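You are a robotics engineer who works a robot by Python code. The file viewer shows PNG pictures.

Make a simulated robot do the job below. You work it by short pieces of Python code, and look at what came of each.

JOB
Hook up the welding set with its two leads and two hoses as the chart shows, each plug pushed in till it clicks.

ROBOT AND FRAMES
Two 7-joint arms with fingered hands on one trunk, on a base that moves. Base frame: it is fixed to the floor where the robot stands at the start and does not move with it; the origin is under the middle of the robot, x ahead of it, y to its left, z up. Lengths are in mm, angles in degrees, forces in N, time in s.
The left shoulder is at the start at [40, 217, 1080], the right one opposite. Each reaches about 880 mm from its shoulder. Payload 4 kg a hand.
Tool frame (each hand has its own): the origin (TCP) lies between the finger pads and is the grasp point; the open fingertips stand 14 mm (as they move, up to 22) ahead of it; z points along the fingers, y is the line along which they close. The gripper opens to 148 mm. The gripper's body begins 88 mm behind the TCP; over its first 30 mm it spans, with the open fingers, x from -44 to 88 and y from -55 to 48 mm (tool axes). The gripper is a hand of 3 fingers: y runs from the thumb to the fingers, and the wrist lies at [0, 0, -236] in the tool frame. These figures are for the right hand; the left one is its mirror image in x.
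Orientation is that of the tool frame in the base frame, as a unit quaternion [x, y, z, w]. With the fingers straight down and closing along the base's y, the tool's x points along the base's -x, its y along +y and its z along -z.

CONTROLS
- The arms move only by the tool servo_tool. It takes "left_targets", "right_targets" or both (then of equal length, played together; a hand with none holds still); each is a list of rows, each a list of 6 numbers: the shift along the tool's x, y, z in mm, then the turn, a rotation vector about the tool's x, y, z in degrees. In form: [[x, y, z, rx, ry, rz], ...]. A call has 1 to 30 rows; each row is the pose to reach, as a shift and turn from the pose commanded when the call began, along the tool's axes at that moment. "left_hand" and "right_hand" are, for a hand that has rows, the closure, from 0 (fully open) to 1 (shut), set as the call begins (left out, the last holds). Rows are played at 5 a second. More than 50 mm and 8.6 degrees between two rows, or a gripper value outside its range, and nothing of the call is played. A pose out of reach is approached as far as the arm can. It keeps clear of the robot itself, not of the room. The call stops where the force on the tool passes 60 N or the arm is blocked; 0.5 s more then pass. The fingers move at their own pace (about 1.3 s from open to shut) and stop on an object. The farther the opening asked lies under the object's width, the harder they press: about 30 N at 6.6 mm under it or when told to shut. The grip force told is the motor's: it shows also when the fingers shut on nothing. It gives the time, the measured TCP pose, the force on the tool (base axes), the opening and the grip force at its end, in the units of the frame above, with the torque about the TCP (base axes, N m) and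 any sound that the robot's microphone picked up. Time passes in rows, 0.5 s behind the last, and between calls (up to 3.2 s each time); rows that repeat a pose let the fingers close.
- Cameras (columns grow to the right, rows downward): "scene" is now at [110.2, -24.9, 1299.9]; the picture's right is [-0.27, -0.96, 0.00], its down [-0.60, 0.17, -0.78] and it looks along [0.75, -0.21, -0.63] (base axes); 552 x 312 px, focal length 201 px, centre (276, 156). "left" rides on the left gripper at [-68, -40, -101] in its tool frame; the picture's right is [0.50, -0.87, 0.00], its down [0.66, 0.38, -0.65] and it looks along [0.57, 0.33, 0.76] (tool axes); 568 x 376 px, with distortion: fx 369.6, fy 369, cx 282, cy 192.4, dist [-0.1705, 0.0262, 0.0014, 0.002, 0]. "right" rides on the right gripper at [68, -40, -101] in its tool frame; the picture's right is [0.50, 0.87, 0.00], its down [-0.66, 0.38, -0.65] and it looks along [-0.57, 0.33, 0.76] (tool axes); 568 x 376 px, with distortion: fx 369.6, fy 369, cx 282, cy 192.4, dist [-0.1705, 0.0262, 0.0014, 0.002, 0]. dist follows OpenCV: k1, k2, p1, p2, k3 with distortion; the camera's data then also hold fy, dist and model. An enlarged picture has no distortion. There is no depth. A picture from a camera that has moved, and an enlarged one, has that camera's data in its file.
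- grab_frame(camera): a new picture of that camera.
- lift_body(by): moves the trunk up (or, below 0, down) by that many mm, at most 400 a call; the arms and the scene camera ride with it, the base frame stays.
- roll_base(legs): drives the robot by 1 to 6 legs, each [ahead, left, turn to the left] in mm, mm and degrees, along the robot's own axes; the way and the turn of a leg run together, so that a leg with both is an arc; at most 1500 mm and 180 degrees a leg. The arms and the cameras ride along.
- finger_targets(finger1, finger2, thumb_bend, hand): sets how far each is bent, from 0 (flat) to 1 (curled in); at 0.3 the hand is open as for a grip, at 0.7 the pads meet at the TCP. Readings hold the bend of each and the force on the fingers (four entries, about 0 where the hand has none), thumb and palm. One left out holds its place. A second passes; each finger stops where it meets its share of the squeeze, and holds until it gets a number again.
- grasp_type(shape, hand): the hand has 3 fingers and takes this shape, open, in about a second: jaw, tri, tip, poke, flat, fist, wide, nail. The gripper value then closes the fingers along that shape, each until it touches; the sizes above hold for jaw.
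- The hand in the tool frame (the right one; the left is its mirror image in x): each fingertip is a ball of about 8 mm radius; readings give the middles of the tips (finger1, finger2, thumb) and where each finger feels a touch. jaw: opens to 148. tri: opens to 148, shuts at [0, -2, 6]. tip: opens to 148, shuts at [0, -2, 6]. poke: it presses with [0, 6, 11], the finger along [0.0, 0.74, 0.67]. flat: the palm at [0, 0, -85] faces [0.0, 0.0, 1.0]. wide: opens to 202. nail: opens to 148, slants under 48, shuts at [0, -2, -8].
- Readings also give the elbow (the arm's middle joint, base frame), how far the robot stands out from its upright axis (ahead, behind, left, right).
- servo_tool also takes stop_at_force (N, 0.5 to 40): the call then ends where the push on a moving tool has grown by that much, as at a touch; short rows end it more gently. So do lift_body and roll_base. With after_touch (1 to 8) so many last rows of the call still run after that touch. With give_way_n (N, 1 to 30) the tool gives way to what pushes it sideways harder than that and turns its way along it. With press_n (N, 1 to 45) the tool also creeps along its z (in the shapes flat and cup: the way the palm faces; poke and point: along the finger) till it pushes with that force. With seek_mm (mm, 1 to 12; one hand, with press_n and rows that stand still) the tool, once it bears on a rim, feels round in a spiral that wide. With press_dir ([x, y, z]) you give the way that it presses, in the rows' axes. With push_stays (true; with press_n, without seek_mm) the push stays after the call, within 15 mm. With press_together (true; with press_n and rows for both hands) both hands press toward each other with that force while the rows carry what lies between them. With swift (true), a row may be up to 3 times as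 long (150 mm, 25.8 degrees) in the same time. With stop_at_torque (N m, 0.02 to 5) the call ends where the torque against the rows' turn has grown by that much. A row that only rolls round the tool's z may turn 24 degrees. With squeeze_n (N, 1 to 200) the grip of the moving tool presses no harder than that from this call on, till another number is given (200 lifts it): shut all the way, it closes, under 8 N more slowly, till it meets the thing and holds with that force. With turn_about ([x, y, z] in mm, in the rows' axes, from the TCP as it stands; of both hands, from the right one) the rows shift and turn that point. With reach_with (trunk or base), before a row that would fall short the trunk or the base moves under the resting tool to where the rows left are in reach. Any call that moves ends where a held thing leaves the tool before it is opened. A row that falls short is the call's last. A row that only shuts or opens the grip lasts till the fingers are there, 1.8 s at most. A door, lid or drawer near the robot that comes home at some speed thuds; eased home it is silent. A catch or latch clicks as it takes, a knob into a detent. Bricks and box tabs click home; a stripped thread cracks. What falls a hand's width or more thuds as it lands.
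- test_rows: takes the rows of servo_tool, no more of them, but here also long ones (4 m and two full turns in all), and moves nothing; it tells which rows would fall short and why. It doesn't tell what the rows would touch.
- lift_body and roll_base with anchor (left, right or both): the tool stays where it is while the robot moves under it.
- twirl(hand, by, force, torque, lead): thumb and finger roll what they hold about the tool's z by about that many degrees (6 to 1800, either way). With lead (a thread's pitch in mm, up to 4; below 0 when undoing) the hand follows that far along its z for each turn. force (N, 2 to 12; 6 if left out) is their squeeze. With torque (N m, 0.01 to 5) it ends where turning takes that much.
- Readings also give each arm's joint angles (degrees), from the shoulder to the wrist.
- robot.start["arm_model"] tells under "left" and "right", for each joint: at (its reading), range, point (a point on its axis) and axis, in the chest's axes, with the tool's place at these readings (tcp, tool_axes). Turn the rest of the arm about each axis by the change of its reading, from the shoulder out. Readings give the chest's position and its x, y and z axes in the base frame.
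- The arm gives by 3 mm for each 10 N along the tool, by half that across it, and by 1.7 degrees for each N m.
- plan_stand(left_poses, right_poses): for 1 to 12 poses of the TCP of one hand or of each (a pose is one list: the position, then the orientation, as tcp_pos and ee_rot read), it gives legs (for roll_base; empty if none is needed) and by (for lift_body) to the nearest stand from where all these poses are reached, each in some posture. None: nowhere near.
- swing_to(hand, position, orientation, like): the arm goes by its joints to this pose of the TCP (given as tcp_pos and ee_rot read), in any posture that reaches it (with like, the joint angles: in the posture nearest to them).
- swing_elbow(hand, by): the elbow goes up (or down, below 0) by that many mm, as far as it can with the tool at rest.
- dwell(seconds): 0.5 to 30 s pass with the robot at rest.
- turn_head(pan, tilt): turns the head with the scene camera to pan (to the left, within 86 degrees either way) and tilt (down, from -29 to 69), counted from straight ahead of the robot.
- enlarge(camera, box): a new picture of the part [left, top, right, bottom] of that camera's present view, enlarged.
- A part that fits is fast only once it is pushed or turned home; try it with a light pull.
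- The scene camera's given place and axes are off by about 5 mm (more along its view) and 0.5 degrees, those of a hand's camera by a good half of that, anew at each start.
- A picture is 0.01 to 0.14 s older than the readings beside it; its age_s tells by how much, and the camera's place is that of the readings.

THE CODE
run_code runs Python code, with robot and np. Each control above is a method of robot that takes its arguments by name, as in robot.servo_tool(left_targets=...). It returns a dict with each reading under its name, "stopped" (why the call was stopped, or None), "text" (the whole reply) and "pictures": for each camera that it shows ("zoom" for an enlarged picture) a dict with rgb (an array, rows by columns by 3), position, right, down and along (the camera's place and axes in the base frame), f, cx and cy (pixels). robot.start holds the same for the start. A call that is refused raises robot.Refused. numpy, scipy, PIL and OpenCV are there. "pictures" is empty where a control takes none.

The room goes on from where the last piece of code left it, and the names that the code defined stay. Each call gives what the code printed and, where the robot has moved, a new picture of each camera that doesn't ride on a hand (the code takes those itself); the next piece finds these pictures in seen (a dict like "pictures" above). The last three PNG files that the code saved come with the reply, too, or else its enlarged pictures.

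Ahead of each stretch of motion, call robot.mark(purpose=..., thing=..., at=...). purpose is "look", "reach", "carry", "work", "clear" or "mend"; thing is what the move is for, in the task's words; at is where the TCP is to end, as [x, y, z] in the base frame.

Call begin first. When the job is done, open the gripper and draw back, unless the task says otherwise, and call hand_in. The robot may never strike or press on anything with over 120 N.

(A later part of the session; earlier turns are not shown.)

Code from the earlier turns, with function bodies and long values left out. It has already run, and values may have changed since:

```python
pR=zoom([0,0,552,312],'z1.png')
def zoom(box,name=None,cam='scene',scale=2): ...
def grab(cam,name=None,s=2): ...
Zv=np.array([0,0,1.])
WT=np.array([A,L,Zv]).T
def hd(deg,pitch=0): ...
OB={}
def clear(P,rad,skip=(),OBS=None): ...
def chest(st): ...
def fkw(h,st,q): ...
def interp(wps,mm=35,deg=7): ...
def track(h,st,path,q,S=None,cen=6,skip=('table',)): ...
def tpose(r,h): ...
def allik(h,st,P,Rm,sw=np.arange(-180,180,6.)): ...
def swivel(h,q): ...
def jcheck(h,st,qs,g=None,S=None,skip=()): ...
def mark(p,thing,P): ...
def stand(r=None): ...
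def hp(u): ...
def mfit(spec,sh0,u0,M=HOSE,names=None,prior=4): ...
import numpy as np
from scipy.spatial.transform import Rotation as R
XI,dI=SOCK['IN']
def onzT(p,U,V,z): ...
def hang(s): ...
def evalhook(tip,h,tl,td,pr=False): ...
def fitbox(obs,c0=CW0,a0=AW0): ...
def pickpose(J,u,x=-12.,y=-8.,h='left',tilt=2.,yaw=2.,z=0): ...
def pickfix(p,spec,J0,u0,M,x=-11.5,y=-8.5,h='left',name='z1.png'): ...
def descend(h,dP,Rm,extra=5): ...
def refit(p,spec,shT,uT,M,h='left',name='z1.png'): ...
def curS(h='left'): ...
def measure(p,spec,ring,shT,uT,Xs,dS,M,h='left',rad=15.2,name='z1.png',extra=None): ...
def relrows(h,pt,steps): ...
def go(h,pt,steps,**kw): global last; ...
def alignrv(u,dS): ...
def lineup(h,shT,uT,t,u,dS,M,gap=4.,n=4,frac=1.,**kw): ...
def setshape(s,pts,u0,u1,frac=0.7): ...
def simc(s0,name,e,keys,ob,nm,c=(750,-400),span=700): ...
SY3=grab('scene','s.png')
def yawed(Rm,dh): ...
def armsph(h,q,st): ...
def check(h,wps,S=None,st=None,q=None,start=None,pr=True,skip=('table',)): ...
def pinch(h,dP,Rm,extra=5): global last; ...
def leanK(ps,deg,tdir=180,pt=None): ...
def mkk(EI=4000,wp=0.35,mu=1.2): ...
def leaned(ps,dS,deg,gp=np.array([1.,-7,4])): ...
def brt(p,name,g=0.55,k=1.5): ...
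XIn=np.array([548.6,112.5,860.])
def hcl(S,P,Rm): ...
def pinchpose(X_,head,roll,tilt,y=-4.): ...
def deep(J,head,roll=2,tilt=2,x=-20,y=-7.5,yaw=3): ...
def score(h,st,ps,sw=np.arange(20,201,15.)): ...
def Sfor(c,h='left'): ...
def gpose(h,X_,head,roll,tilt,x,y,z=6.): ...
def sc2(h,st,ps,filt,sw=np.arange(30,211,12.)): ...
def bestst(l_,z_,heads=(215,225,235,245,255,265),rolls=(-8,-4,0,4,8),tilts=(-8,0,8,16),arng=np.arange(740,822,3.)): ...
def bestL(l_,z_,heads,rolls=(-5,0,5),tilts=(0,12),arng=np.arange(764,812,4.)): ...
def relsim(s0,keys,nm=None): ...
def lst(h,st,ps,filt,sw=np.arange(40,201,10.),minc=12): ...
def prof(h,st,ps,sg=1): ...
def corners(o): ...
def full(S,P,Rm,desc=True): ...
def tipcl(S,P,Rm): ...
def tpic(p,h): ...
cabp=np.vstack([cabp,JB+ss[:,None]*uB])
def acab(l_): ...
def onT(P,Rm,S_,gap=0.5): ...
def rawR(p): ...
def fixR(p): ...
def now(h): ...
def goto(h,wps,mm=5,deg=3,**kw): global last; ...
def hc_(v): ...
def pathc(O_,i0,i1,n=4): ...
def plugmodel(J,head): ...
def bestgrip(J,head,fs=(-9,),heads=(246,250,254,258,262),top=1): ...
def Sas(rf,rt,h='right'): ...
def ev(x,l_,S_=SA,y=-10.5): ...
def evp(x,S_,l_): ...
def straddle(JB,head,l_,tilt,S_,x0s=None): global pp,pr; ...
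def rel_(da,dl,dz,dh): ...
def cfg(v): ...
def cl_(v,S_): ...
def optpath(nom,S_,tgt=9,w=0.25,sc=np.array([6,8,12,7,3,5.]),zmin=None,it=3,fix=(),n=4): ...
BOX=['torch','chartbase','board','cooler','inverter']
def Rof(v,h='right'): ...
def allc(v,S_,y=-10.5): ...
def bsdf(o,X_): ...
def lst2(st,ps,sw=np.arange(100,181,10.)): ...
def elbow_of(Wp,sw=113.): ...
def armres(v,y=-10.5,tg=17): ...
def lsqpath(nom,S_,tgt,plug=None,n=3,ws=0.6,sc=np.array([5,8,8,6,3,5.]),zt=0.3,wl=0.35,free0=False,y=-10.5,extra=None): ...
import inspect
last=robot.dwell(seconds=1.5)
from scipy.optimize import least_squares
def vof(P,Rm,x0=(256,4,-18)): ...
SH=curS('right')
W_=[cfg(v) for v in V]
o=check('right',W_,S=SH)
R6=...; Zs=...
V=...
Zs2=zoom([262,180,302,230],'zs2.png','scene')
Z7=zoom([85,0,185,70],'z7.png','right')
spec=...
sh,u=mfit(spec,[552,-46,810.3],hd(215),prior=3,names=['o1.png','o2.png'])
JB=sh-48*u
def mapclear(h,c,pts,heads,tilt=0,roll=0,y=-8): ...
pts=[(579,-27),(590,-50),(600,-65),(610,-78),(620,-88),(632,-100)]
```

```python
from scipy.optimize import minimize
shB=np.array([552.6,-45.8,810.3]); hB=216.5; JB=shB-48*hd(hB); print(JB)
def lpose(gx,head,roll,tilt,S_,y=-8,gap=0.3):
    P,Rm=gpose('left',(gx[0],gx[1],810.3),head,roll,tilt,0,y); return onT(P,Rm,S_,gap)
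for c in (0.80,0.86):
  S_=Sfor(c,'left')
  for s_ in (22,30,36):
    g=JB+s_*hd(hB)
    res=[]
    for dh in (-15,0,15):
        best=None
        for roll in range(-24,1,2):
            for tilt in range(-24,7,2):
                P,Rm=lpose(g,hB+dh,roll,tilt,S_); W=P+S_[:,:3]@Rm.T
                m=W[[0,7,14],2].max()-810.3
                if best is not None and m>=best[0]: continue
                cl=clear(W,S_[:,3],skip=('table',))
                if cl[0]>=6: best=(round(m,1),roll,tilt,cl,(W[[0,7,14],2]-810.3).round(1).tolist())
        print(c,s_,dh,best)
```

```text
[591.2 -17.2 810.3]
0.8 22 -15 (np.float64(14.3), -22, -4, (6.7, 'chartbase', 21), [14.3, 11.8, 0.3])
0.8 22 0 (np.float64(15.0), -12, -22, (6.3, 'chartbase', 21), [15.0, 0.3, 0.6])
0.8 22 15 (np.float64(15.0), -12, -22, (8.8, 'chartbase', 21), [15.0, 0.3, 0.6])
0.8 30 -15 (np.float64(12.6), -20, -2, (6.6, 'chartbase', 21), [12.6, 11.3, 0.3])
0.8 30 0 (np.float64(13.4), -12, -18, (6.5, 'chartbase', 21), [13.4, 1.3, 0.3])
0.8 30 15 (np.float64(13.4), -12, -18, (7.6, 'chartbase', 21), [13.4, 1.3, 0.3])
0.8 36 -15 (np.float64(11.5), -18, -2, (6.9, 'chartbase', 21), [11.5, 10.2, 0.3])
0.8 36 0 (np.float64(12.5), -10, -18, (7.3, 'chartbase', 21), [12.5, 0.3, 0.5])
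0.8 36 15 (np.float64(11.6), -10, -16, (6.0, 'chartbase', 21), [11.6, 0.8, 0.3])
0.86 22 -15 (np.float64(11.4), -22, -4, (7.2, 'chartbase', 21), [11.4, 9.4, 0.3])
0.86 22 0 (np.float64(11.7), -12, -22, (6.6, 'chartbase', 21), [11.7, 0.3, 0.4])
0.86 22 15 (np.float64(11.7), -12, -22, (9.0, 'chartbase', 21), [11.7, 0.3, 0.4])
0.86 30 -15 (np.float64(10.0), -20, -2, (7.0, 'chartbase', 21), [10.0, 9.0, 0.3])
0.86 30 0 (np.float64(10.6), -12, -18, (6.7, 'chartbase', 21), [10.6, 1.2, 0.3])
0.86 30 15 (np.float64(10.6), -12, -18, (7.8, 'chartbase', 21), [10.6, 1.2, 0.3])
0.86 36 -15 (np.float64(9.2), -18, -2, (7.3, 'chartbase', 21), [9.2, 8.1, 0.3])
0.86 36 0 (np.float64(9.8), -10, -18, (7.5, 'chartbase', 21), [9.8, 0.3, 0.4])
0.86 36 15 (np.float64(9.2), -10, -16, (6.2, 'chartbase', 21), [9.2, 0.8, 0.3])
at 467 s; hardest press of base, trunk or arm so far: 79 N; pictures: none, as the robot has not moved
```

```python
SL=Sfor(0.75,'left'); print(SL[[0,7,14]].round(1))
# which tip is the front finger (x>0 for left)
iF=0 if SL[0,0]>0 else 7; iR=7-iF
piv=JB+30*hd(hB)-155*hd(hB-4)
def plugat(dl):
    Q=R.from_rotvec(Zv*dl/155).as_matrix(); g=piv+Q@(JB+30*hd(hB)-piv); hh=hB+np.degrees(dl/155); return g-30*hd(hh),hh
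def ffpose(Fp,head,roll,tilt,S_=SL):
    P,Rm=gpose('left',Fp,head,roll,tilt,S_[iF,0],S_[iF,1],S_[iF,2]); return P,Rm
def solve(dl,sF=40,gap=16.5,tg=7,x0=(216,-10,-20),dh=0):
    J,hh=plugat(dl); Fp=J+sF*hd(hh)+gap*hd(hh-90); Fp[2]=810.6
    def f(x):
        P,Rm=ffpose(Fp,*x); W=P+SL[:,:3]@Rm.T
        c=np.min([bsdf(OB[k],W) for k in BOX+['ribR']],axis=0)-SL[:,3]
        return np.r_[np.clip(tg-c,0,None)*3,np.clip(810.3-W[[iR,14],2],0,None)*5,x[1]*0.15,x[2]*0.15,(x[0]-hh-dh)*0.12]
    s=least_squares(f,x0); P,Rm=ffpose(Fp,*s.x); W=P+SL[:,:3]@Rm.T
    print(dl,'J',J.round(0),round(hh),'x',s.x.round(1),clear(W,SL[:,3],skip=('table',)),'h',(W[[iF,iR,14],2]-810.3).round(1),'Jtool',(Rm.T@(J-P)).round(0))
    return Fp,s.x
x=(216,-10,-20)
for dl in (0,15,30,45,60,70,80):
    Fp,x=solve(dl,x0=x)
```

```text
[[-23.5  13.6   5.9   8. ]
 [ 23.5  13.6   5.9   8. ]
 [  0.  -26.3   5.9   8. ]]
Traceback (most recent call last):
  File "code398", line 20, in <module>
    Fp,x=solve(dl,x0=x)
         ~~~~~^^^^^^^^^
  File "code398", line 15, in solve
    s=least_squares(f,x0); P,Rm=ffpose(Fp,*s.x); W=P+SL[:,:3]@Rm.T
  File "code398", line 13, in f
    c=np.min([bsdf(OB[k],W) for k in BOX+['ribR']],axis=0)-SL[:,3]
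              ~~~~^^^^^^^^^
  File "code363", line 2, in bsdf
    q_=np.abs((X_-o[1])@o[2].T)-o[3]; return np.linalg.norm(np.maximum(q_,0),axis=-1)+np.minimum(q_.max(-1),0)
               ~~^~~~~
ValueError: operands could not be broadcast together with shapes (34,3) (3,3)
at 467 s; hardest press of base, trunk or arm so far: 79 N; pictures: none, as the robot has not moved
```

```python
print(OB['ribR'],OB['board'],OB['chartbase'])
def solve(dl,sF=40,gap=16.5,tg=7,x0=(216,-10,-20),dh=0):
    J,hh=plugat(dl); Fp=J+sF*hd(hh)+gap*hd(hh-90); Fp[2]=810.6
    def f(x):
        P,Rm=ffpose(Fp,*x); W=P+SL[:,:3]@Rm.T
        c=np.min([bsdf(OB[k],W) for k in BOX],axis=0)-SL[:,3]
        return np.r_[np.clip(tg-c,0,None)*3,np.clip(810.3-W[[iR,14],2],0,None)*5,x[1]*0.15,x[2]*0.15,(x[0]-hh-dh)*0.12]
    s=least_squares(f,x0); P,Rm=ffpose(Fp,*s.x); W=P+SL[:,:3]@Rm.T
    print(dl,'J',J.round(0),round(hh),'x',s.x.round(1),clear(W,SL[:,3],skip=('table',)),'h',(W[[iF,iR,14],2]-810.3).round(1),'Jtool',(Rm.T@(J-P)).round(0))
    return Fp,s.x
x=(216,-14,-26)
for dl in (0,15,30,45,60,70,80):
    Fp,x=solve(dl,x0=x)
```

```text
('t', array([[ 725.,   66.,  935.],
       [ 549.,   74.,  935.],
       [ 680.,   68., 1168.]]), array([0., 1., 0.]), 4) ('b', array([ 628.3,  195.3, 1065.2]), array([[ 0. ,  1. ,  0. ],
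       [ 0.5, -0. ,  0.9],
       [ 0.9, -0. , -0.5]]), array([212. , 150.5,   3. ])) ('b', array([650.7, 194.4, 933. ]), array([[ 0.,  1.,  0.],
       [ 1., -0.,  0.],
       [ 0.,  0.,  1.]]), array([210.2,  95.5,   3. ]))
0 J [591. -17. 810.] 216 x [208.4 -11.3 -18.9] (7.0, 'chartbase', 21) h [ 0.3 15.3 -0. ] Jtool [-17.   3.  18.]
15 J [598. -27. 810.] 222 x [215.1  -8.6 -14. ] (7.0, 'chartbase', 21) h [ 0.3 11.6 -0. ] Jtool [-17.   2.  15.]
30 J [606. -37. 810.] 228 x [222.3  -6.3 -10. ] (7.0, 'chartbase', 21) h [ 0.3  8.4 -0. ] Jtool [-17.   1.  12.]
45 J [614. -45. 810.] 233 x [229.8  -4.1  -6.3] (7.0, 'chartbase', 21) h [ 0.3  5.5 -0. ] Jtool [-17.  -1.  10.]
60 J [624. -53. 810.] 239 x [233.   -2.4  -3.8] (7.0, 'chartbase', 32) h [0.3 3.4 0.2] Jtool [-18.   1.   8.]
70 J [630. -57. 810.] 242 x [236.8  -2.2  -4.2] (7.0, 'chartbase', 32) h [0.3 3.7 0.5] Jtool [-18.   1.   9.]
80 J [637. -61. 810.] 246 x [240.5  -1.9  -4.6] (7.0, 'chartbase', 32) h [0.3 4.1 0.9] Jtool [-18.   1.   9.]
at 467 s; hardest press of base, trunk or arm so far: 79 N; pictures: none, as the robot has not moved
```

```python
import time
qL=np.array(last['left_joint angles']); print('left sw',swivel('left',qL),qL)
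def GL(X_,head,tilt=0,roll=0): return gpose('left',X_,head,roll,tilt,0,-8,6)
F0,x0=solve(0,x0=(216,-14,-26)); F6,x6=solve(60,x0=(230,-3,-4),dh=-8)
KS={'start':ffpose(F0,*x0),'pick':ffpose(F6,*x6),'pull':GL((485,-170,850),212,10),'k160':GL((452,-64,875),160,5),'k110':GL((459,17,870),110,5),'k60':GL((477,76,865),60,5),'k15':GL((492,105,860),15,10),'in0':GL(XIn-48*dI,-2.7,13),'in1':GL(XIn-30*dI,-2.7,26)}
t0=time.time()
for st in [(50,-250,0,1295),(60,-300,20,1295),(120,-330,30,1295),(20,-200,20,1295),(100,-400,40,1295)]:
    print(st)
    for k,ps in KS.items(): print('  ',k,lst('left',st,ps,lambda q:q[5]<0,sw=np.arange(40,161,20.)))
print(time.time()-t0)
```

```text
left sw 103.49449460381348 [  91.    66.6 -111.9  132.9   83.   -80.9   -4.3]
0 J [591. -17. 810.] 216 x [208.4 -11.3 -18.9] (7.0, 'chartbase', 21) h [ 0.3 15.3 -0. ] Jtool [-17.   3.  18.]
60 J [624. -53. 810.] 239 x [229.   -0.7  -1. ] (7.0, 'chartbase', 32) h [0.3 1.1 0.2] Jtool [-19.   4.   7.]
(50, -250, 0, 1295)
   start 40:m10,c61,[-129,-161] 60:m19,c59,[-120,-152] 80:m25,c57,[-107,-146] 100:m28,c57,[-92,-143] 120:m19,c60,[-76,-140]
   pick 
   pull 40:m21,c80,[-142,-131] 60:m35,c80,[-119,-136] 80:m30,c80,[-97,-141] 100:m25,c80,[-77,-146] 120:m19,c80,[-57,-152]
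   k160 120:m6,c104,[-66,165]
   k110 60:m27,c95,[-136,119] 80:m34,c95,[-112,114] 100:m34,c95,[-90,111] 120:m17,c95,[-68,109]
   k60 40:m12,c95,[-151,56] 60:m35,c95,[-128,53] 80:m37,c95,[-106,52] 100:m37,c95,[-86,52] 120:m18,c95,[-65,52]
   k15 40:m29,c110,[-134,-6] 60:m35,c110,[-116,-3] 80:m35,c110,[-97,0] 100:m35,c110,[-78,2] 120:m18,c110,[-59,6]
   in0 40:m36,c116,[-125,-32] 60:m36,c116,[-108,-28] 80:m36,c116,[-90,-24] 100:m36,c116,[-71,-20] 120:m18,c116,[-53,-14]
   in1 40:m31,c136,[-105,-44] 60:m31,c136,[-91,-35] 80:m31,c136,[-77,-25] 100:m31,c136,[-62,-14] 120:m21,c136,[-49,1]
(60, -300, 20, 1295)
   start 80:m5,c61,[-96,-166] 100:m8,c61,[-84,-163] 120:m10,c61,[-70,-161]
   pick 
   pull 40:m22,c80,[-136,-149] 60:m18,c80,[-117,-153] 80:m14,c80,[-98,-157] 100:m8,c80,[-80,-163]
   k160 60:m10,c104,[-131,161] 80:m15,c104,[-108,156] 100:m20,c104,[-87,151] 120:m20,c104,[-67,145] 140:m3,c104,[-48,136]
   k110 40:m13,c95,[-150,103] 60:m35,c95,[-128,99] 80:m52,c95,[-108,96] 100:m41,c95,[-87,93] 120:m20,c95,[-68,89]
   k60 40:m27,c95,[-136,34] 60:m44,c95,[-119,35] 80:m55,c95,[-101,35] 100:m43,c95,[-82,33] 120:m20,c95,[-63,31]
   k15 40:m41,c110,[-122,-22] 60:m54,c110,[-107,-18] 80:m54,c110,[-90,-16] 100:m44,c110,[-73,-16] 120:m20,c110,[-55,-16]
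   in0 40:m47,c116,[-116,-46] 60:m55,c116,[-100,-42] 80:m55,c116,[-84,-40] 100:m46,c116,[-66,-39] 120:m21,c116,[-48,-39]
   in1 40:m49,c136,[-97,-56] 60:m49,c136,[-84,-48] 80:m49,c136,[-69,-41] 100:m46,c136,[-53,-33] 120:m20,c136,[-38,-23]
(120, -330, 30, 1295)
   start 80:m5,c61,[-97,-166] 100:m9,c61,[-84,-162] 120:m11,c61,[-69,-160]
   pick 
   pull 40:m22,c80,[-141,-146] 60:m19,c80,[-120,-152] 80:m15,c80,[-100,-156] 100:m9,c80,[-80,-162]
   k160 60:m12,c104,[-133,159] 80:m17,c104,[-109,154] 100:m22,c104,[-88,149] 120:m19,c104,[-67,144] 140:m3,c104,[-47,136]
   k110 40:m11,c95,[-152,100] 60:m34,c95,[-129,96] 80:m48,c95,[-108,93] 100:m40,c95,[-88,90] 120:m20,c95,[-67,86]
   k60 40:m26,c95,[-137,30] 60:m44,c95,[-119,31] 80:m53,c95,[-101,31] 100:m42,c95,[-82,29] 120:m20,c95,[-63,27]
   k15 40:m41,c110,[-122,-27] 60:m53,c110,[-107,-24] 80:m53,c110,[-90,-22] 100:m43,c110,[-72,-21] 120:m20,c110,[-54,-21]
   in0 40:m46,c116,[-116,-51] 60:m54,c116,[-100,-48] 80:m54,c116,[-83,-46] 100:m44,c116,[-66,-45] 120:m20,c116,[-48,-45]
   in1 40:m48,c136,[-97,-61] 60:m49,c136,[-83,-55] 80:m49,c136,[-68,-48] 100:m45,c136,[-51,-41] 120:m20,c136,[-35,-31]
(20, -200, 20, 1295)
   start 100:m3,c61,[-82,-168] 120:m3,c61,[-71,-168]
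   pick 
   pull 40:m10,c80,[-122,-157] 60:m13,c80,[-109,-158] 80:m10,c80,[-95,-161] 100:m5,c80,[-81,-166]
   k160 40:m3,c104,[-146,168] 60:m8,c104,[-125,163] 80:m12,c104,[-106,159] 100:m17,c104,[-87,154] 120:m21,c104,[-68,146] 140:m5,c104,[-52,136]
   k110 40:m19,c95,[-144,108] 60:m35,c95,[-125,106] 80:m37,c95,[-106,103] 100:m35,c95,[-87,99] 120:m21,c95,[-69,94] 140:m4,c95,[-51,85]
   k60 40:m29,c95,[-134,43] 60:m40,c95,[-118,45] 80:m43,c95,[-101,44] 100:m40,c95,[-83,42] 120:m21,c95,[-65,38] 140:m3,c95,[-47,31]
   k15 40:m37,c110,[-122,-11] 60:m45,c110,[-108,-7] 80:m48,c110,[-92,-5] 100:m41,c110,[-74,-4] 120:m20,c110,[-57,-4]
   in0 40:m40,c116,[-115,-34] 60:m47,c116,[-101,-30] 80:m51,c116,[-85,-27] 100:m41,c116,[-68,-26] 120:m20,c116,[-51,-25]
   in1 40:m42,c136,[-98,-42] 60:m50,c136,[-86,-33] 80:m51,c136,[-73,-25] 100:m41,c136,[-59,-16] 120:m19,c136,[-44,-6]
(100, -400, 40, 1295)
   start 40:m15,c61,[-96,155] 60:m8,c61,[-91,163] 80:m3,c61,[-83,168]
   pick 
   pull 140:m4,c80,[-56,157]
   k160 40:m19,c104,[-144,139] 60:m32,c104,[-125,136] 80:m34,c104,[-106,132] 100:m33,c104,[-88,127] 120:m21,c104,[-70,121] 140:m4,c104,[-53,111]
   k110 40:m29,c95,[-132,70] 60:m35,c95,[-118,71] 80:m37,c95,[-102,70] 100:m36,c95,[-85,67] 120:m22,c95,[-69,62] 140:m4,c95,[-54,53]
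   k60 40:m31,c95,[-118,3] 60:m36,c95,[-107,6] 80:m39,c95,[-93,6] 100:m38,c95,[-79,4] 120:m23,c95,[-64,0] 140:m4,c95,[-51,-8]
   k15 40:m34,c110,[-107,-51] 60:m39,c110,[-96,-47] 80:m42,c110,[-83,-46] 100:m42,c110,[-69,-48] 120:m23,c110,[-55,-52] 140:m3,c110,[-42,-62]
   in0 40:m35,c116,[-101,-74] 60:m40,c116,[-90,-72] 80:m43,c116,[-78,-71] 100:m43,c116,[-64,-73] 120:m23,c116,[-51,-79] 140:m4,c116,[-39,-90]
   in1 40:m38,c136,[-86,-81] 60:m45,c136,[-74,-77] 80:m48,c136,[-61,-75] 100:m44,c136,[-47,-75] 120:m23,c136,[-32,-78] 140:m3,c136,[-19,-93]
0.9386847019195557
at 467 s; hardest press of base, trunk or arm so far: 79 N; pictures: none, as the robot has not moved
```

```python
SW=np.array([60,75,90,105,120.])
def scan(st,KS,sg):
    rows=[]
    for k,ps in KS.items():
        r={}
        for s,q_,m in allik('left',st,*ps,sw=SW):
            if np.sign(q_[5])==sg and m>0 and (s not in r or m>r[s][0]): r[s]=(m,q_)
        rows.append(r)
    out={}
    for s in SW:
        if all(s in r for r in rows):
            j7=np.array([r[s][1][6] for r in rows]); j5=np.array([r[s][1][4] for r in rows])
            if np.abs(np.diff(j7)).max()<150 and np.abs(np.diff(j5)).max()<150: out[int(s)]=(int(min(r[s][0] for r in rows)),int(j7[1]),int(j7[-2]),int(j7[-1]))
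    return out
t0=time.time(); res=[]
for a_ in (40,110,180):
    for l_ in (-500,-400,-300,-200,-100,0,100):
        for hh in (-60,-40,-20,0,20,40):
            for sg in (1,-1):
                o=scan((a_,l_,hh,1295),KS,sg)
                if o: res.append((max(v[0] for v in o.values()),(a_,l_,hh),sg,o))
res.sort(key=lambda r:-r[0]); print(time.time()-t0)
for r in res[:25]: print(r)
```

```text
29.653721570968628
(0, (180, -500, -60), -1, {75: (0, 165, -116, -128)})
at 467 s; hardest press of base, trunk or arm so far: 79 N; pictures: none, as the robot has not moved
```

```python
def det(st,KS,sg,sws=(75,100)):
    print(st,sg)
    for k,ps in KS.items():
        o=[]
        for s,q_,m in allik('left',st,*ps,sw=np.array(sws,float)):
            if np.sign(q_[5])==sg and m>-40: o.append((int(s),int(m),q_.round(0).astype(int).tolist()))
        o.sort(key=lambda x:(x[0],-x[1])); oo={}
        for x in o: oo.setdefault(x[0],x)
        print('  ',k,list(oo.values()))
det((110,-200,0,1295),KS,1); det((110,-200,0,1295),KS,-1); det((110,-100,-40,1295),KS,1)
```

```text
(110, -200, 0, 1295) 1
   start [(100, 5, [70, 23, -111, 98, -159, 100, -7])]
   pick [(75, 13, [56, 24, -79, 81, -151, 99, -15]), (100, 37, [71, 23, -106, 81, -127, 78, 1])]
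   pull [(75, 20, [58, 22, -86, 104, -143, 102, -10]), (100, 35, [76, 20, -111, 104, -122, 75, 7])]
   k160 [(75, 6, [53, 36, -80, 120, -157, 119, -69]), (100, 23, [76, 34, -110, 120, -136, 89, -45])]
   k110 [(100, 20, [72, 45, -106, 122, -143, 93, -106])]
   k60 [(100, 8, [68, 54, -102, 121, -148, 91, -163])]
   k15 [(100, 9, [61, 60, -96, 123, -155, 85, 151])]
   in0 [(100, 9, [57, 64, -91, 123, -155, 79, 133])]
   in1 []
(110, -200, 0, 1295) -1
   start [(75, 42, [52, 25, -85, 98, 80, -121, -130]), (100, 35, [70, 23, -111, 98, 83, -100, -126])]
   pick [(75, 37, [56, 24, -79, 81, 90, -99, -134]), (100, 36, [71, 23, -106, 81, 97, -78, -135])]
   pull [(75, 40, [58, 22, -86, 104, 100, -102, -126]), (100, 35, [76, 20, -111, 104, 100, -75, -130])]
   k160 [(75, 3, [53, 36, -80, 120, 103, -119, -169])]
   k110 [(75, 22, [46, 45, -71, 122, 100, -123, 133]), (100, 22, [72, 45, -106, 122, 92, -93, 130])]
   k60 [(75, 23, [37, 51, -60, 121, 92, -118, 70]), (100, 23, [68, 54, -102, 121, 86, -91, 71])]
   k15 [(75, 21, [28, 54, -51, 123, 80, -109, 15]), (100, 21, [61, 60, -96, 123, 75, -85, 21])]
   in0 [(75, 21, [21, 56, -44, 123, 76, -102, -10]), (100, 21, [57, 64, -91, 123, 70, -79, -2])]
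   in1 [(75, 17, [11, 56, -38, 126, 56, -89, -14]), (100, 17, [46, 66, -84, 126, 49, -74, 3])]
(110, -100, -40, 1295) 1
   start []
   pick [(75, 2, [20, 54, -42, 109, -161, 106, 5]), (100, 21, [50, 62, -85, 109, -142, 82, 28])]
   pull [(75, 10, [36, 49, -65, 124, -153, 103, 16]), (100, 19, [65, 51, -104, 124, -138, 76, 39])]
   k160 [(100, 3, [54, 63, -95, 141, -153, 95, -17])]
   k110 [(100, 0, [16, 72, -58, 144, -163, 105, -85])]
   k60 []
   k15 []
   in0 []
   in1 []
at 467 s; hardest press of base, trunk or arm so far: 79 N; pictures: none, as the robot has not moved
```

```python
SW=np.array([45,60,75,90,105.])
t0=time.time(); res=[]
for a_ in (150,230):
    for l_ in (-700,-620,-540,-460):
        for hh in (-50,-30,-10,10,30):
            for z_ in (1295,1200):
                o=scan((a_,l_,hh,z_),KS,-1)
                if o: res.append((max(v[0] for v in o.values()),(a_,l_,hh,z_),o))
res.sort(key=lambda r:-r[0]); print(time.time()-t0)
for r in res[:15]: print(r)
K1={k:KS[k] for k in ('start','pick','pull','k160','k110')}
res=[]
for a_ in (150,230):
    for l_ in (-750,-680,-600,-520):
        for hh in (-30,-10,10,30,50):
            for z_ in (1295,1200):
                o=scan((a_,l_,hh,z_),K1,-1)
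                if o: res.append((max(v[0] for v in o.values()),(a_,l_,hh,z_),o))
res.sort(key=lambda r:-r[0]); print(time.time()-t0)
for r in res[:20]: print(r)
```

```text
8.518909454345703
(15, (230, -700, -10, 1200), {90: (7, 159, -123, -133), 105: (15, 155, -127, -139)})
(8, (230, -700, 10, 1200), {90: (4, 158, -121, -129), 105: (8, 154, -124, -134)})
(7, (230, -620, 30, 1295), {90: (2, 153, -114, -124), 105: (7, 151, -117, -129)})
(6, (150, -620, -30, 1200), {105: (6, 164, -115, -128)})
(5, (150, -620, -30, 1295), {75: (3, 160, -119, -131), 90: (5, 159, -121, -134), 105: (4, 158, -125, -140)})
(5, (150, -620, 10, 1295), {90: (0, 156, -109, -119), 105: (5, 154, -112, -124)})
(5, (230, -620, -30, 1295), {60: (1, 160, -120, -131), 75: (5, 160, -121, -134)})
(3, (150, -620, -10, 1295), {90: (0, 164, -109, -122), 105: (3, 162, -113, -127)})
(2, (230, -620, -10, 1295), {90: (0, 169, -110, -124), 105: (2, 168, -115, -130)})
(1, (150, -540, -50, 1295), {75: (1, 165, -114, -126)})
(1, (230, -620, 30, 1200), {105: (1, 162, -105, -116)})
(1, (230, -540, -50, 1295), {60: (1, 162, -118, -129), 75: (1, 163, -119, -132)})
(0, (150, -540, 30, 1295), {105: (0, 146, -98, -107)})
(0, (230, -620, 10, 1295), {105: (0, 166, -109, -123)})
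14.280301332473755
(24, (150, -750, -10, 1200), {75: (9, 141, 90, 18), 90: (16, 139, 85, 15), 105: (24, 136, 79, 11)})
(21, (230, -750, -10, 1295), {45: (10, 134, 79, 6), 60: (18, 136, 79, 7), 75: (21, 136, 77, 8), 90: (15, 136, 75, 7), 105: (4, 133, 72, 4)})
(21, (230, -750, 10, 1295), {45: (11, 125, 84, 9), 60: (15, 126, 83, 11), 75: (19, 127, 82, 11), 90: (21, 126, 80, 10), 105: (21, 124, 77, 8)})
(21, (230, -750, 10, 1200), {75: (6, 147, 93, 22), 90: (14, 144, 88, 19), 105: (21, 141, 82, 15)})
(16, (230, -750, -10, 1200), {75: (9, 150, 88, 18), 90: (12, 147, 83, 15), 105: (16, 143, 77, 11)})
(14, (150, -750, -30, 1200), {60: (6, 137, 83, 6), 75: (12, 136, 79, 5), 90: (14, 134, 74, 3), 105: (12, 131, 69, 0)})
(14, (230, -680, -30, 1295), {60: (14, 146, 82, 13), 75: (5, 147, 80, 13), 105: (1, 145, 75, 10)})
(13, (230, -750, -30, 1295), {45: (12, 126, 65, -8), 60: (13, 128, 65, -7), 75: (5, 128, 64, -6), 90: (2, 127, 63, -7), 105: (7, 125, 60, -10)})
(13, (230, -680, 10, 1295), {75: (4, 153, 99, 31), 90: (9, 153, 96, 30), 105: (13, 150, 93, 28)})
(12, (230, -680, -10, 1295), {60: (2, 155, 95, 26), 75: (8, 155, 93, 26), 90: (12, 155, 91, 25), 105: (3, 153, 88, 23)})
(12, (230, -680, 30, 1200), {90: (5, 149, 100, 32), 105: (12, 146, 94, 28)})
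(11, (150, -680, -30, 1295), {45: (2, 142, 88, 15), 60: (11, 144, 87, 17), 75: (8, 145, 85, 17), 90: (8, 144, 83, 16), 105: (6, 142, 80, 13)})
(11, (150, -680, -30, 1200), {75: (2, 157, 96, 27), 90: (9, 154, 90, 23), 105: (11, 150, 84, 19)})
(11, (150, -680, -10, 1295), {60: (3, 148, 98, 27), 75: (7, 149, 96, 27), 90: (11, 148, 93, 26), 105: (5, 146, 90, 24)})
(11, (230, -680, -10, 1200), {90: (3, 164, 98, 32), 105: (11, 160, 92, 27)})
(10, (150, -680, -10, 1200), {90: (3, 159, 100, 34), 105: (10, 156, 94, 29)})
(10, (150, -680, 10, 1200), {90: (3, 152, 103, 36), 105: (10, 149, 97, 31)})
(8, (230, -680, 10, 1200), {90: (0, 163, 103, 37), 105: (8, 159, 97, 32)})
(5, (230, -750, -30, 1200), {60: (5, 143, 80, 5), 75: (0, 141, 75, 4), 90: (3, 139, 70, 1), 105: (5, 135, 65, -1)})
(4, (150, -600, 30, 1200), {105: (4, 147, 107, 43)})
at 467 s; hardest press of base, trunk or arm so far: 79 N; pictures: none, as the robot has not moved
```

```python
SW=np.array([95,105,115.])
res=[]
for a_ in (170,200,230):
    for l_ in (-720,-690,-660):
        for hh in (-25,-15,-5,5,15):
            for z_ in (1250,1200,1150):
                o=scan((a_,l_,hh,z_),KS,-1)
                if o: res.append((sum(v[0] for v in o.values())/3,(a_,l_,hh,z_),o))
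res.sort(key=lambda r:-r[0])
for r in res[:14]: print(r)
det(res[0][1],KS,-1,(105,))
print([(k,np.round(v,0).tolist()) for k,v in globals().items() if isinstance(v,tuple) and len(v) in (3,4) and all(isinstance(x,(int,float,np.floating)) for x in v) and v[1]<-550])
```

```text
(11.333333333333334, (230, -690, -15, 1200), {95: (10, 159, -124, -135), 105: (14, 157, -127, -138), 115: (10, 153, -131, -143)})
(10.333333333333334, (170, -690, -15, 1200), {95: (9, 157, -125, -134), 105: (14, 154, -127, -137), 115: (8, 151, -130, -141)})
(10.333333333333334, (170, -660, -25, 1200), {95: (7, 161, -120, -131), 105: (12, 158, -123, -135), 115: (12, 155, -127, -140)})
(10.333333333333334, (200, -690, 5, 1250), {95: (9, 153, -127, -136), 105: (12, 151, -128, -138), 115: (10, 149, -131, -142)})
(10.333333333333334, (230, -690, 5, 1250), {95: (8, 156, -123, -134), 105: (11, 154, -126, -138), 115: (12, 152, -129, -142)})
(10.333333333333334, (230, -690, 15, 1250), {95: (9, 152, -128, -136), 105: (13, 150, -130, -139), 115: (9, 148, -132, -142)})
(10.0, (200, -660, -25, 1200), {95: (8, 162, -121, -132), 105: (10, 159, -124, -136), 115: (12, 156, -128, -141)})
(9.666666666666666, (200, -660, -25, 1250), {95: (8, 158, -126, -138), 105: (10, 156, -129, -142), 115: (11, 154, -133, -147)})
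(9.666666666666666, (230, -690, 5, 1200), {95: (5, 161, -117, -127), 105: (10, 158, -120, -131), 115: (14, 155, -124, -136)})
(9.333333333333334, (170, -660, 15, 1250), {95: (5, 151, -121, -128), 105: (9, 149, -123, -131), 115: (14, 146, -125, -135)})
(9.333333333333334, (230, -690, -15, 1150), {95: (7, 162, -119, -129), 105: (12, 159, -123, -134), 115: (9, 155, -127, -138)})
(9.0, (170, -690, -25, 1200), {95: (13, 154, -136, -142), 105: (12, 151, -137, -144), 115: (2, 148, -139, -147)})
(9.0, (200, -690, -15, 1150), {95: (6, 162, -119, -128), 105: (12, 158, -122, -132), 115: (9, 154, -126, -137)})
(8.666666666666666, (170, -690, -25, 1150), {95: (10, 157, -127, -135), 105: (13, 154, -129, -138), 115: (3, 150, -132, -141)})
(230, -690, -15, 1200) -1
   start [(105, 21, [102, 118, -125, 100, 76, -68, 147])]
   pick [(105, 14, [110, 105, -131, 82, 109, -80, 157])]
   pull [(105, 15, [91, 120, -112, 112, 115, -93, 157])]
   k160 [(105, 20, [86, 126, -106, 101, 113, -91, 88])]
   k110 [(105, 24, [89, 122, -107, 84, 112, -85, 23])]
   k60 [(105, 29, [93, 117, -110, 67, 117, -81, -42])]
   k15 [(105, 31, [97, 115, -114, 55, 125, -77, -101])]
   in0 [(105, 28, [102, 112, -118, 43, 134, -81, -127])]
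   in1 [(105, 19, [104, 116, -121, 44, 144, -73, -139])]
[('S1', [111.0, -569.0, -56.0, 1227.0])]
at 467 s; hardest press of base, trunk or arm so far: 79 N; pictures: none, as the robot has not moved
```

```python
for st in [(180,-715,0,1240),(180,-700,5,1250),(190,-700,-5,1230),(190,-690,10,1260)]:
    print(st,scan(st,KS,-1),scan(st,K1,-1))
stN=(190,-700,0,1240)
det(stN,KS,-1,(105,))
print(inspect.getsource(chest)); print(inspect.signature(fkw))
```

```text
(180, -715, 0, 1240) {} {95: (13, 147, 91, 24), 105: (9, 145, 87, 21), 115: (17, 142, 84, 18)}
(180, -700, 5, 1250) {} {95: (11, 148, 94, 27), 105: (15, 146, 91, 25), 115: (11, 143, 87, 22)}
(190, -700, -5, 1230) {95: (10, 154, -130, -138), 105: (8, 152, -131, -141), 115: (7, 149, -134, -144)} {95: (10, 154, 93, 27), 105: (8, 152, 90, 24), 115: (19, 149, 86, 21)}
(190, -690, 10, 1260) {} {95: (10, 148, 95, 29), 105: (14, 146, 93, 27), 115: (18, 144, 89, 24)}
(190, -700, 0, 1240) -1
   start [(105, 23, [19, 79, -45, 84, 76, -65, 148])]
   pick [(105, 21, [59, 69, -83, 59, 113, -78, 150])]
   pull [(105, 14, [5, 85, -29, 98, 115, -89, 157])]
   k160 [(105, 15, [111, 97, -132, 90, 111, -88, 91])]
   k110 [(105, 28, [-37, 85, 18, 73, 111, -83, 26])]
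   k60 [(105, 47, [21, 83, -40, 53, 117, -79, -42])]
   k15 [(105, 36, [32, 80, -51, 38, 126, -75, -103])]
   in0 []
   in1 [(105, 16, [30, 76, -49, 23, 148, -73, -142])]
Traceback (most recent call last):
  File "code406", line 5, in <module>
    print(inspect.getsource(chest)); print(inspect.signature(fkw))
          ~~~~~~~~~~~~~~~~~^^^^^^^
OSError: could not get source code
at 467 s; hardest press of base, trunk or arm so far: 79 N; pictures: none, as the robot has not moved
```

```python
HOV=GL((500,-110,930),205,0)
KS1={'hov':HOV,**K1}
def best_q(st,ps,sw):
    c=[(m,q_) for s,q_,m in allik('left',st,*ps,sw=np.array([sw],float)) if q_[5]<0 and q_[0]>20]
    return max(c,key=lambda x:x[0])[1] if c else None
for st in [(230,-690,20,1200),(230,-690,30,1200),(230,-670,20,1240),(230,-660,30,1230),(235,-700,15,1220),(235,-680,25,1160),(235,-640,35,1230)]:
    for sw in (100,110):
        q0=best_q(st,HOV,sw)
        if q0 is None: print(st,sw,None); continue
        o=track('left',st,interp(list(KS1.values()),15,5),q0,S=SL,skip=('table',),cen=0)
        Q=np.array(o['q']); print(st,sw,'err',o['err'],'marg',o['marg'],o['arm'][:2],'min',Q.min(0).round(0),'max',Q.max(0).round(0))
```

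```text
(230, -690, 20, 1200) 100 err 0.3 marg 12 (8.2, 'board') min [  82.   46. -112.   56.   83.  -95.   31.] max [ 99.  72. -97.  97. 121. -65. 160.]
(230, -690, 20, 1200) 110 err 0.3 marg 15 (8.2, 'board') min [  89.   43. -132.   56.   85.  -87.   29.] max [ 114.   70. -115.   97.  129.  -54.  154.]
(230, -690, 30, 1200) 100 err 0.3 marg 13 (8.3, 'board') min [  77.   27. -104.   36.   85. -102.   30.] max [ 94.  57. -83.  88. 123. -68. 159.]
(230, -690, 30, 1200) 110 err 0.3 marg 19 (8.3, 'board') min [  82.   26. -120.   36.   89.  -93.   28.] max [103.  56. -98.  88. 129. -59. 153.]
(230, -670, 20, 1240) 100 err 0.3 marg 10 (8.2, 'board') min [  74.   45. -105.   57.   77.  -91.   34.] max [ 89.  71. -92.  98. 115. -64. 162.]
(230, -670, 20, 1240) 110 err 0.3 marg 14 (8.2, 'board') min [  82.   43. -126.   57.   78.  -82.   31.] max [ 105.   70. -112.   98.  123.  -54.  158.]
(230, -660, 30, 1230) 100 err 0.3 marg 9 (8.2, 'board') min [  73.   28. -103.   44.   80.  -98.   36.] max [ 90.  56. -84.  92. 118. -68. 163.]
(230, -660, 30, 1230) 110 err 0.3 marg 14 (8.2, 'board') min [  80.   27. -119.   44.   83.  -89.   33.] max [ 99.  55. -99.  92. 123. -59. 158.]
(235, -700, 15, 1220) 100 err 0.3 marg 15 (8.2, 'board') min [  81.   53. -116.   59.   80.  -90.   27.] max [  98.   80. -105.   98.  120.  -59.  157.]
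(235, -700, 15, 1220) 110 err 0.3 marg 6 (8.2, 'board') min [  90.   50. -141.   59.   82.  -82.   24.] max [ 121.   77. -127.   98.  131.  -47.  153.]
(235, -680, 25, 1160) 100 err 0.3 marg 9 (8.2, 'board') min [  86.   40. -112.   57.   87. -102.   36.] max [104.  66. -93.  97. 127. -71. 163.]
(235, -680, 25, 1160) 110 err 0.3 marg 15 (8.2, 'board') min [  92.   38. -129.   57.   90.  -94.   33.] max [ 116.   64. -109.   97.  130.  -61.  157.]
(235, -640, 35, 1230) 100 err 0.3 marg 7 (8.2, 'board') min [  73.   21. -103.   42.   79. -100.   39.] max [ 90.  50. -83.  92. 118. -71. 165.]
(235, -640, 35, 1230) 110 err 0.3 marg 12 (8.2, 'board') min [  79.   20. -117.   42.   83.  -91.   37.] max [ 98.  49. -96.  92. 121. -61. 160.]
at 467 s; hardest press of base, trunk or arm so far: 79 N; pictures: none, as the robot has not moved
```

```python
from PIL import Image
cands=[]
for k,v in list(globals().items()):
    if isinstance(v,dict) and 'rgb' in v and 'along' in v and v['rgb'].shape[:2]==(312,552) and abs(v.get('f',0)-201)<3:
        al=WT.T@np.array(v['along']); cands.append((k,(WT.T@np.array(v['position'])).round(0).tolist(),round(np.degrees(np.arctan2(al[1],al[0]))),round(np.degrees(np.arcsin(al[2])))))
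print(cands)
p0=robot.start['pictures']['scene']; Image.fromarray(p0['rgb']).resize((1104,624),Image.LANCZOS).save('s0.png')
Sn=grab('scene'); Image.fromarray(Sn['rgb']).resize((1104,624),Image.LANCZOS).save('s1.png')
```

```text
[('pL', [77.0, 81.0, 1306.0], 54, -35), ('pR', [97.0, -46.0, 1306.0], -36, -35), ('p', [276.0, -158.0, 1498.0], 22, -50), ('p1_', [112.0, 12.0, 1300.0], 3, -39), ('SF', [759.0, 691.0, 1356.0], -78, -50), ('SY3', [224.0, -421.0, 1428.0], 22, -52), ('p13', [77.0, 81.0, 1306.0], 54, -35)]
at 467 s; hardest press of base, trunk or arm so far: 79 N; pictures: s0.png, s1.png
```

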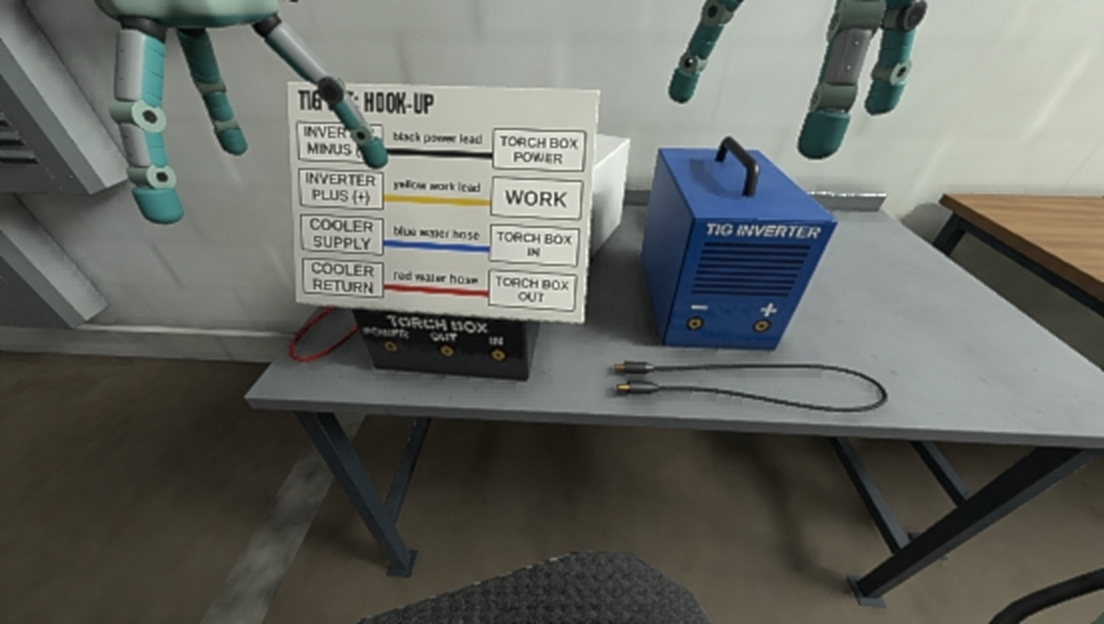

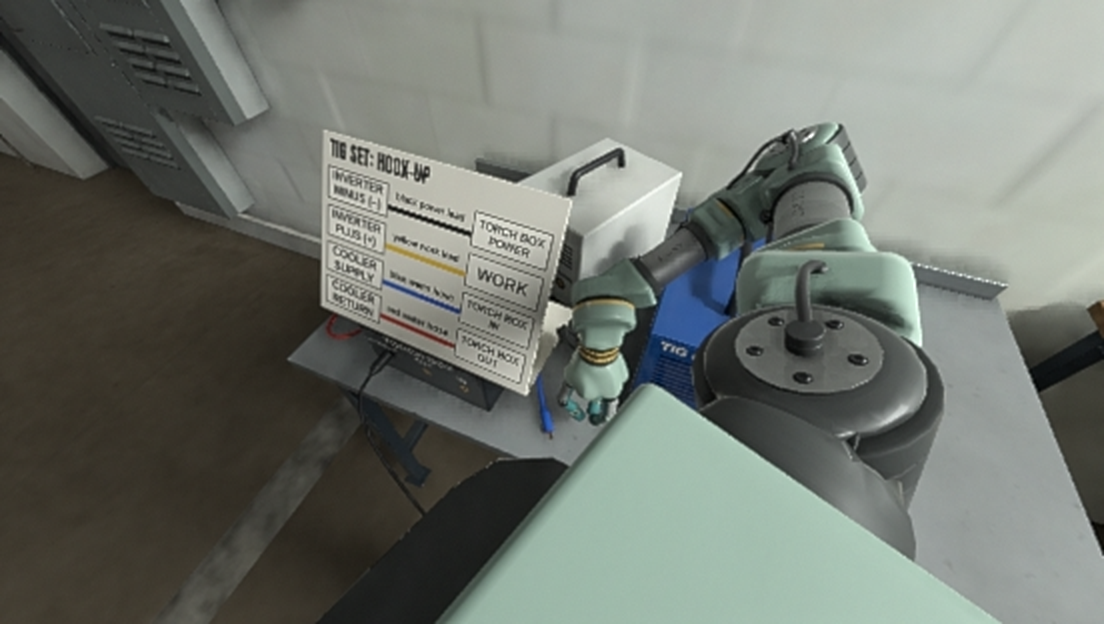

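```python
Image.fromarray(pR['rgb']).resize((1104,624),Image.LANCZOS).save('s0.png')
Image.fromarray(SY3['rgb']).resize((1104,624),Image.LANCZOS).save('s1.png')
p0=dict(p0); p0.setdefault('cam','scene')
for z in (750,850,900): print(z,onzT(p0,941,197,z),onzT(p0,1100,280,z))
```

```text
750 [ 1488.3 -1232.9   750. ] [  993.2 -1271.2   750. ]
850 [ 1237.1 -1004.6   850. ] [  832.7 -1035.9   850. ]
900 [1111.5 -890.5  900. ] [ 752.4 -918.2  900. ]
at 467 s; hardest press of base, trunk or arm so far: 79 N; pictures: s0.png, s1.png
```

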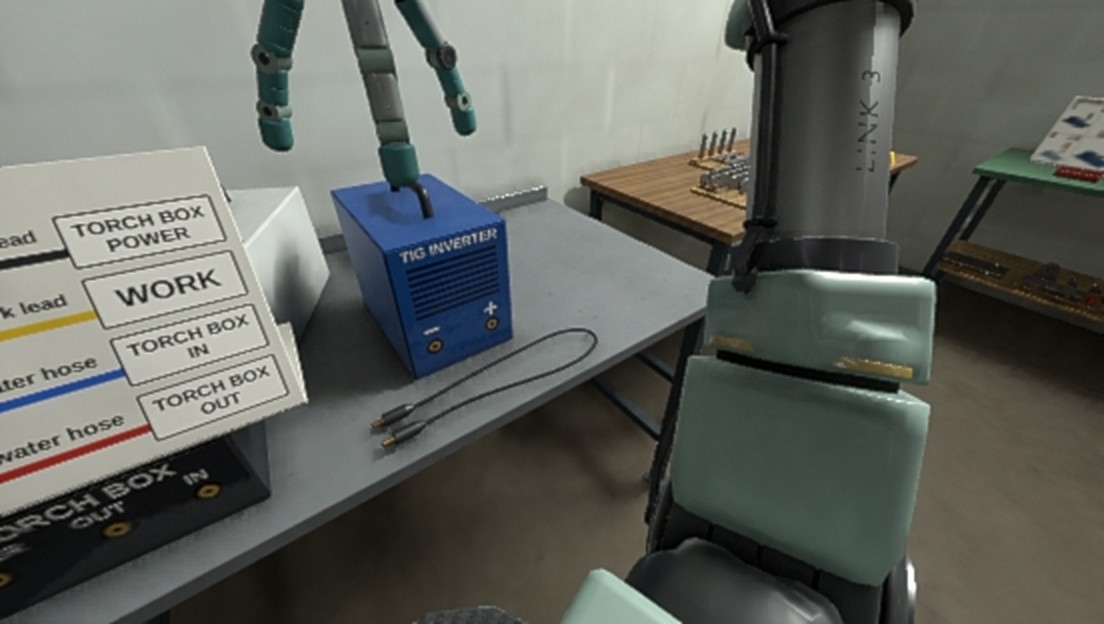

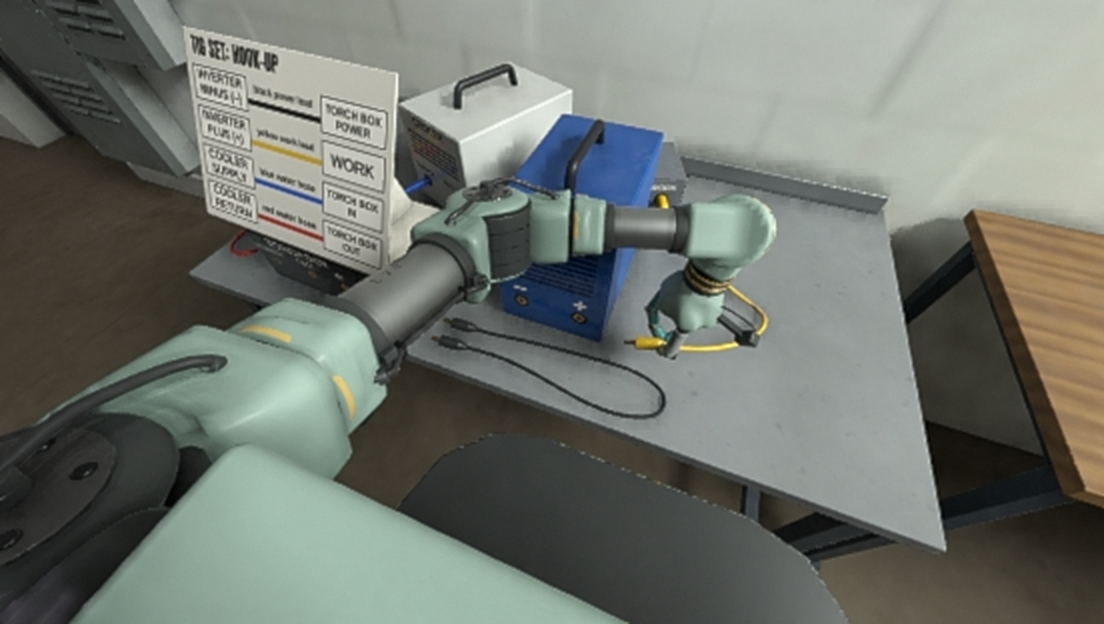

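```python
KS1['pull']=GL((485,-170,850),207,10)
for st in [(232,-690,15,1295),(232,-690,20,1295),(232,-670,18,1295),(232,-690,20,1250),(225,-690,20,1220)]:
    for sw in (95,103,110):
        q0=best_q(st,HOV,sw)
        if q0 is None: print(st,sw,None); continue
        o=track('left',st,interp(list(KS1.values()),15,5),q0,S=SL,skip=('table',),cen=0)
        Q=np.array(o['q']); print(st,sw,'err',o['err'],'marg',o['marg'],o['arm'][:2],'min',Q.min(0).round(0),'max',Q.max(0).round(0))
```

```text
(232, -690, 15, 1295) 95 err 0.3 marg 17 (8.2, 'board') min [ 44.  47. -72.  48.  69. -94.  27.] max [ 55.  75. -60.  95. 107. -65. 155.]
(232, -690, 15, 1295) 103 err 0.3 marg 21 (8.2, 'board') min [ 62.  48. -98.  48.  72. -82.  25.] max [ 75.  75. -88.  95. 111. -55. 151.]
(232, -690, 15, 1295) 110 err 0.3 marg 18 (8.2, 'board') min [  72.   47. -119.   48.   74.  -74.   23.] max [  92.   75. -108.   95.  122.  -47.  154.]
(232, -690, 20, 1295) 95 err 0.3 marg 19 (8.2, 'board') min [ 54.  38. -82.  39.  71. -94.  26.] max [ 66.  68. -69.  91. 108. -64. 153.]
(232, -690, 20, 1295) 103 err 0.3 marg 22 (8.2, 'board') min [  65.   38. -101.   39.   74.  -85.   24.] max [ 79.  68. -88.  91. 113. -56. 150.]
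(232, -690, 20, 1295) 110 err 0.3 marg 22 (8.2, 'board') min [  70.   38. -116.   39.   77.  -78.   23.] max [  90.   67. -102.   91.  122.  -49.  150.]
(232, -670, 18, 1295) 95 err 0.3 marg 14 (8.2, 'board') min [ 51.  43. -80.  50.  69. -94.  31.] max [ 62.  71. -68.  97. 107. -66. 158.]
(232, -670, 18, 1295) 103 err 0.3 marg 17 (8.2, 'board') min [  65.   44. -102.   50.   71.  -83.   30.] max [ 78.  71. -91.  97. 110. -58. 155.]
(232, -670, 18, 1295) 110 err 0.3 marg 14 (8.2, 'board') min [  72.   43. -118.   50.   72.  -76.   28.] max [  91.   70. -106.   97.  118.  -50.  158.]
(232, -690, 20, 1250) 95 err 0.3 marg 16 (8.2, 'board') min [ 63.  43. -90.  49.  76. -96.  30.] max [ 76.  71. -77.  94. 114. -67. 156.]
(232, -690, 20, 1250) 103 err 0.3 marg 20 (8.2, 'board') min [  75.   43. -109.   49.   78.  -87.   27.] max [ 91.  70. -96.  94. 118. -58. 152.]
(232, -690, 20, 1250) 110 err 0.3 marg 20 (8.2, 'board') min [  79.   42. -124.   49.   80.  -81.   26.] max [ 102.   69. -109.   94.  125.  -51.  152.]
(225, -690, 20, 1220) 95 err 0.3 marg 14 (8.2, 'board') min [ 70.  44. -96.  51.  80. -99.  32.] max [ 85.  71. -81.  95. 118. -69. 158.]
(225, -690, 20, 1220) 103 err 0.3 marg 19 (8.2, 'board') min [  80.   43. -114.   51.   82.  -91.   29.] max [  98.   70. -100.   95.  121.  -60.  153.]
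(225, -690, 20, 1220) 110 err 0.3 marg 19 (8.2, 'board') min [  84.   42. -128.   51.   84.  -85.   27.] max [ 108.   69. -111.   95.  128.  -53.  152.]
at 467 s; hardest press of base, trunk or arm so far: 79 N; pictures: none, as the robot has not moved
```

```python
print(cabp.round(0)[::4].tolist())
st0=stand(); st1=(-5,-225,70.4,st0[3]); stN=(230,-685,15,st0[3])
qR=np.array(last['right_joint angles']); SR=curS('right'); SLc=curS('left')
def ride(h,sts,q,S_):
    out=[]
    for st in sts:
        ca,ch,pl=jcheck(h,st,[q],S=S_); out.append((ca[:2],ch[:2],pl[0][:3].round(0).tolist()))
    return out
def lerp(a,b,n): return [tuple(np.array(a,float)+(np.array(b,float)-np.array(a,float))*t) for t in np.linspace(0,1,n)]
for r in ride('right',lerp(st0,st1,9),qR,SR): print(r)
def xfer(ps,sa,sb):
    Q=R.from_rotvec(Zv*np.radians(sb[2]-sa[2])).as_matrix(); A=np.array([sa[0],sa[1],sa[3]]); B=np.array([sb[0],sb[1],sb[3]]); return B+Q@(ps[0]-A),Q@ps[1]
HOV=GL((480,-120,930),200,0)
PL=xfer(tpose(last,'left'),st0,st1); PT=xfer(HOV,stN,st1); print(PL[0],PT[0],'head now',hp(PL[1][:,0]),'to',hp(PT[1][:,0]))
```

```text
[[825.0, 68.0, 809.0], [825.0, 75.0, 809.0], [824.0, 80.0, 808.0], [824.0, 91.0, 808.0], [824.0, 100.0, 807.0], [824.0, 111.0, 807.0], [824.0, 119.0, 806.0], [825.0, 137.0, 806.0], [825.0, 68.0, 809.0], [826.0, 57.0, 809.0], [828.0, 45.0, 809.0], [829.0, 33.0, 809.0], [830.0, 21.0, 809.0]]
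((27.2, 'board'), (15.3, 'chartbase'), [589.0, -108.0, 863.0])
((29.3, 'inverter'), (16.3, 'chartbase'), [564.0, -110.0, 863.0])
((38.4, 'inverter'), (17.6, 'chartbase'), [539.0, -111.0, 863.0])
((53.1, 'inverter'), (3.7, 'board'), [514.0, -113.0, 863.0])
((66.5, 'inverter'), (3.7, 'board'), [489.0, -114.0, 863.0])
((81.2, 'inverter'), (17.7, 'board'), [464.0, -116.0, 863.0])
((91.0, 'inverter'), (37.1, 'board'), [439.0, -117.0, 863.0])
((102.8, 'inverter'), (58.0, 'board'), [413.0, -119.0, 863.0])
((117.6, 'inverter'), (80.5, 'board'), [388.0, -121.0, 863.0])
[-153.9  257.2  975.8] [-335.9  303.6  936. ] head now (59.6, 15.8) to (255.4, 0.0)
at 467 s; hardest press of base, trunk or arm so far: 79 N; pictures: none, as the robot has not moved
```

```python
for ang in (192,197,202,207):
    st1=(st0[0]+200*np.cos(np.radians(ang)),st0[1]+200*np.sin(np.radians(ang)),st0[2],st0[3])
    rs=ride('right',lerp(st0,st1,17),qR,SR); print(ang,[round(r[0][0]) for r in rs[:11]],[round(r[1][0]) for r in rs[:11]],rs[-1][2])
# black cable in the right camera's picture: rays
for U,V in [(755,548),(600,556),(495,540),(350,485),(260,425),(100,305),(0,180)]:
    print([onzT(R6,U,V,z).round(0).tolist() for z in (850,820,790,750)])
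```

```text
192 [27, 27, 28, 31, 36, 42, 49, 58, 65, 72, 80] [15, 16, 18, 20, 22, 17, 14, 14, 18, 23, 30] [393.0, -150.0, 863.0]
197 [27, 26, 27, 30, 34, 40, 47, 56, 64, 71, 78] [15, 17, 19, 22, 24, 22, 20, 22, 26, 31, 38] [398.0, -166.0, 863.0]
202 [27, 26, 26, 28, 33, 38, 46, 54, 62, 69, 76] [15, 17, 20, 23, 27, 27, 27, 29, 34, 40, 46] [404.0, -183.0, 863.0]
207 [27, 25, 25, 27, 31, 37, 44, 51, 60, 66, 73] [15, 18, 21, 25, 30, 32, 33, 36, 42, 45, 46] [411.0, -199.0, 863.0]
[[583.0, -213.0, 850.0], [564.0, -263.0, 820.0], [546.0, -314.0, 790.0], [521.0, -381.0, 750.0]]
[[543.0, -196.0, 850.0], [513.0, -242.0, 820.0], [482.0, -288.0, 790.0], [442.0, -348.0, 750.0]]
[[521.0, -175.0, 850.0], [485.0, -214.0, 820.0], [448.0, -254.0, 790.0], [400.0, -307.0, 750.0]]
[[504.0, -135.0, 850.0], [463.0, -163.0, 820.0], [421.0, -191.0, 790.0], [366.0, -228.0, 750.0]]
[[503.0, -106.0, 850.0], [461.0, -125.0, 820.0], [419.0, -144.0, 790.0], [363.0, -170.0, 750.0]]
[[503.0, -59.0, 850.0], [462.0, -65.0, 820.0], [420.0, -71.0, 790.0], [364.0, -78.0, 750.0]]
[[515.0, -28.0, 850.0], [476.0, -24.0, 820.0], [438.0, -21.0, 790.0], [387.0, -16.0, 750.0]]
at 467 s; hardest press of base, trunk or arm so far: 79 N; pictures: none, as the robot has not moved
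```

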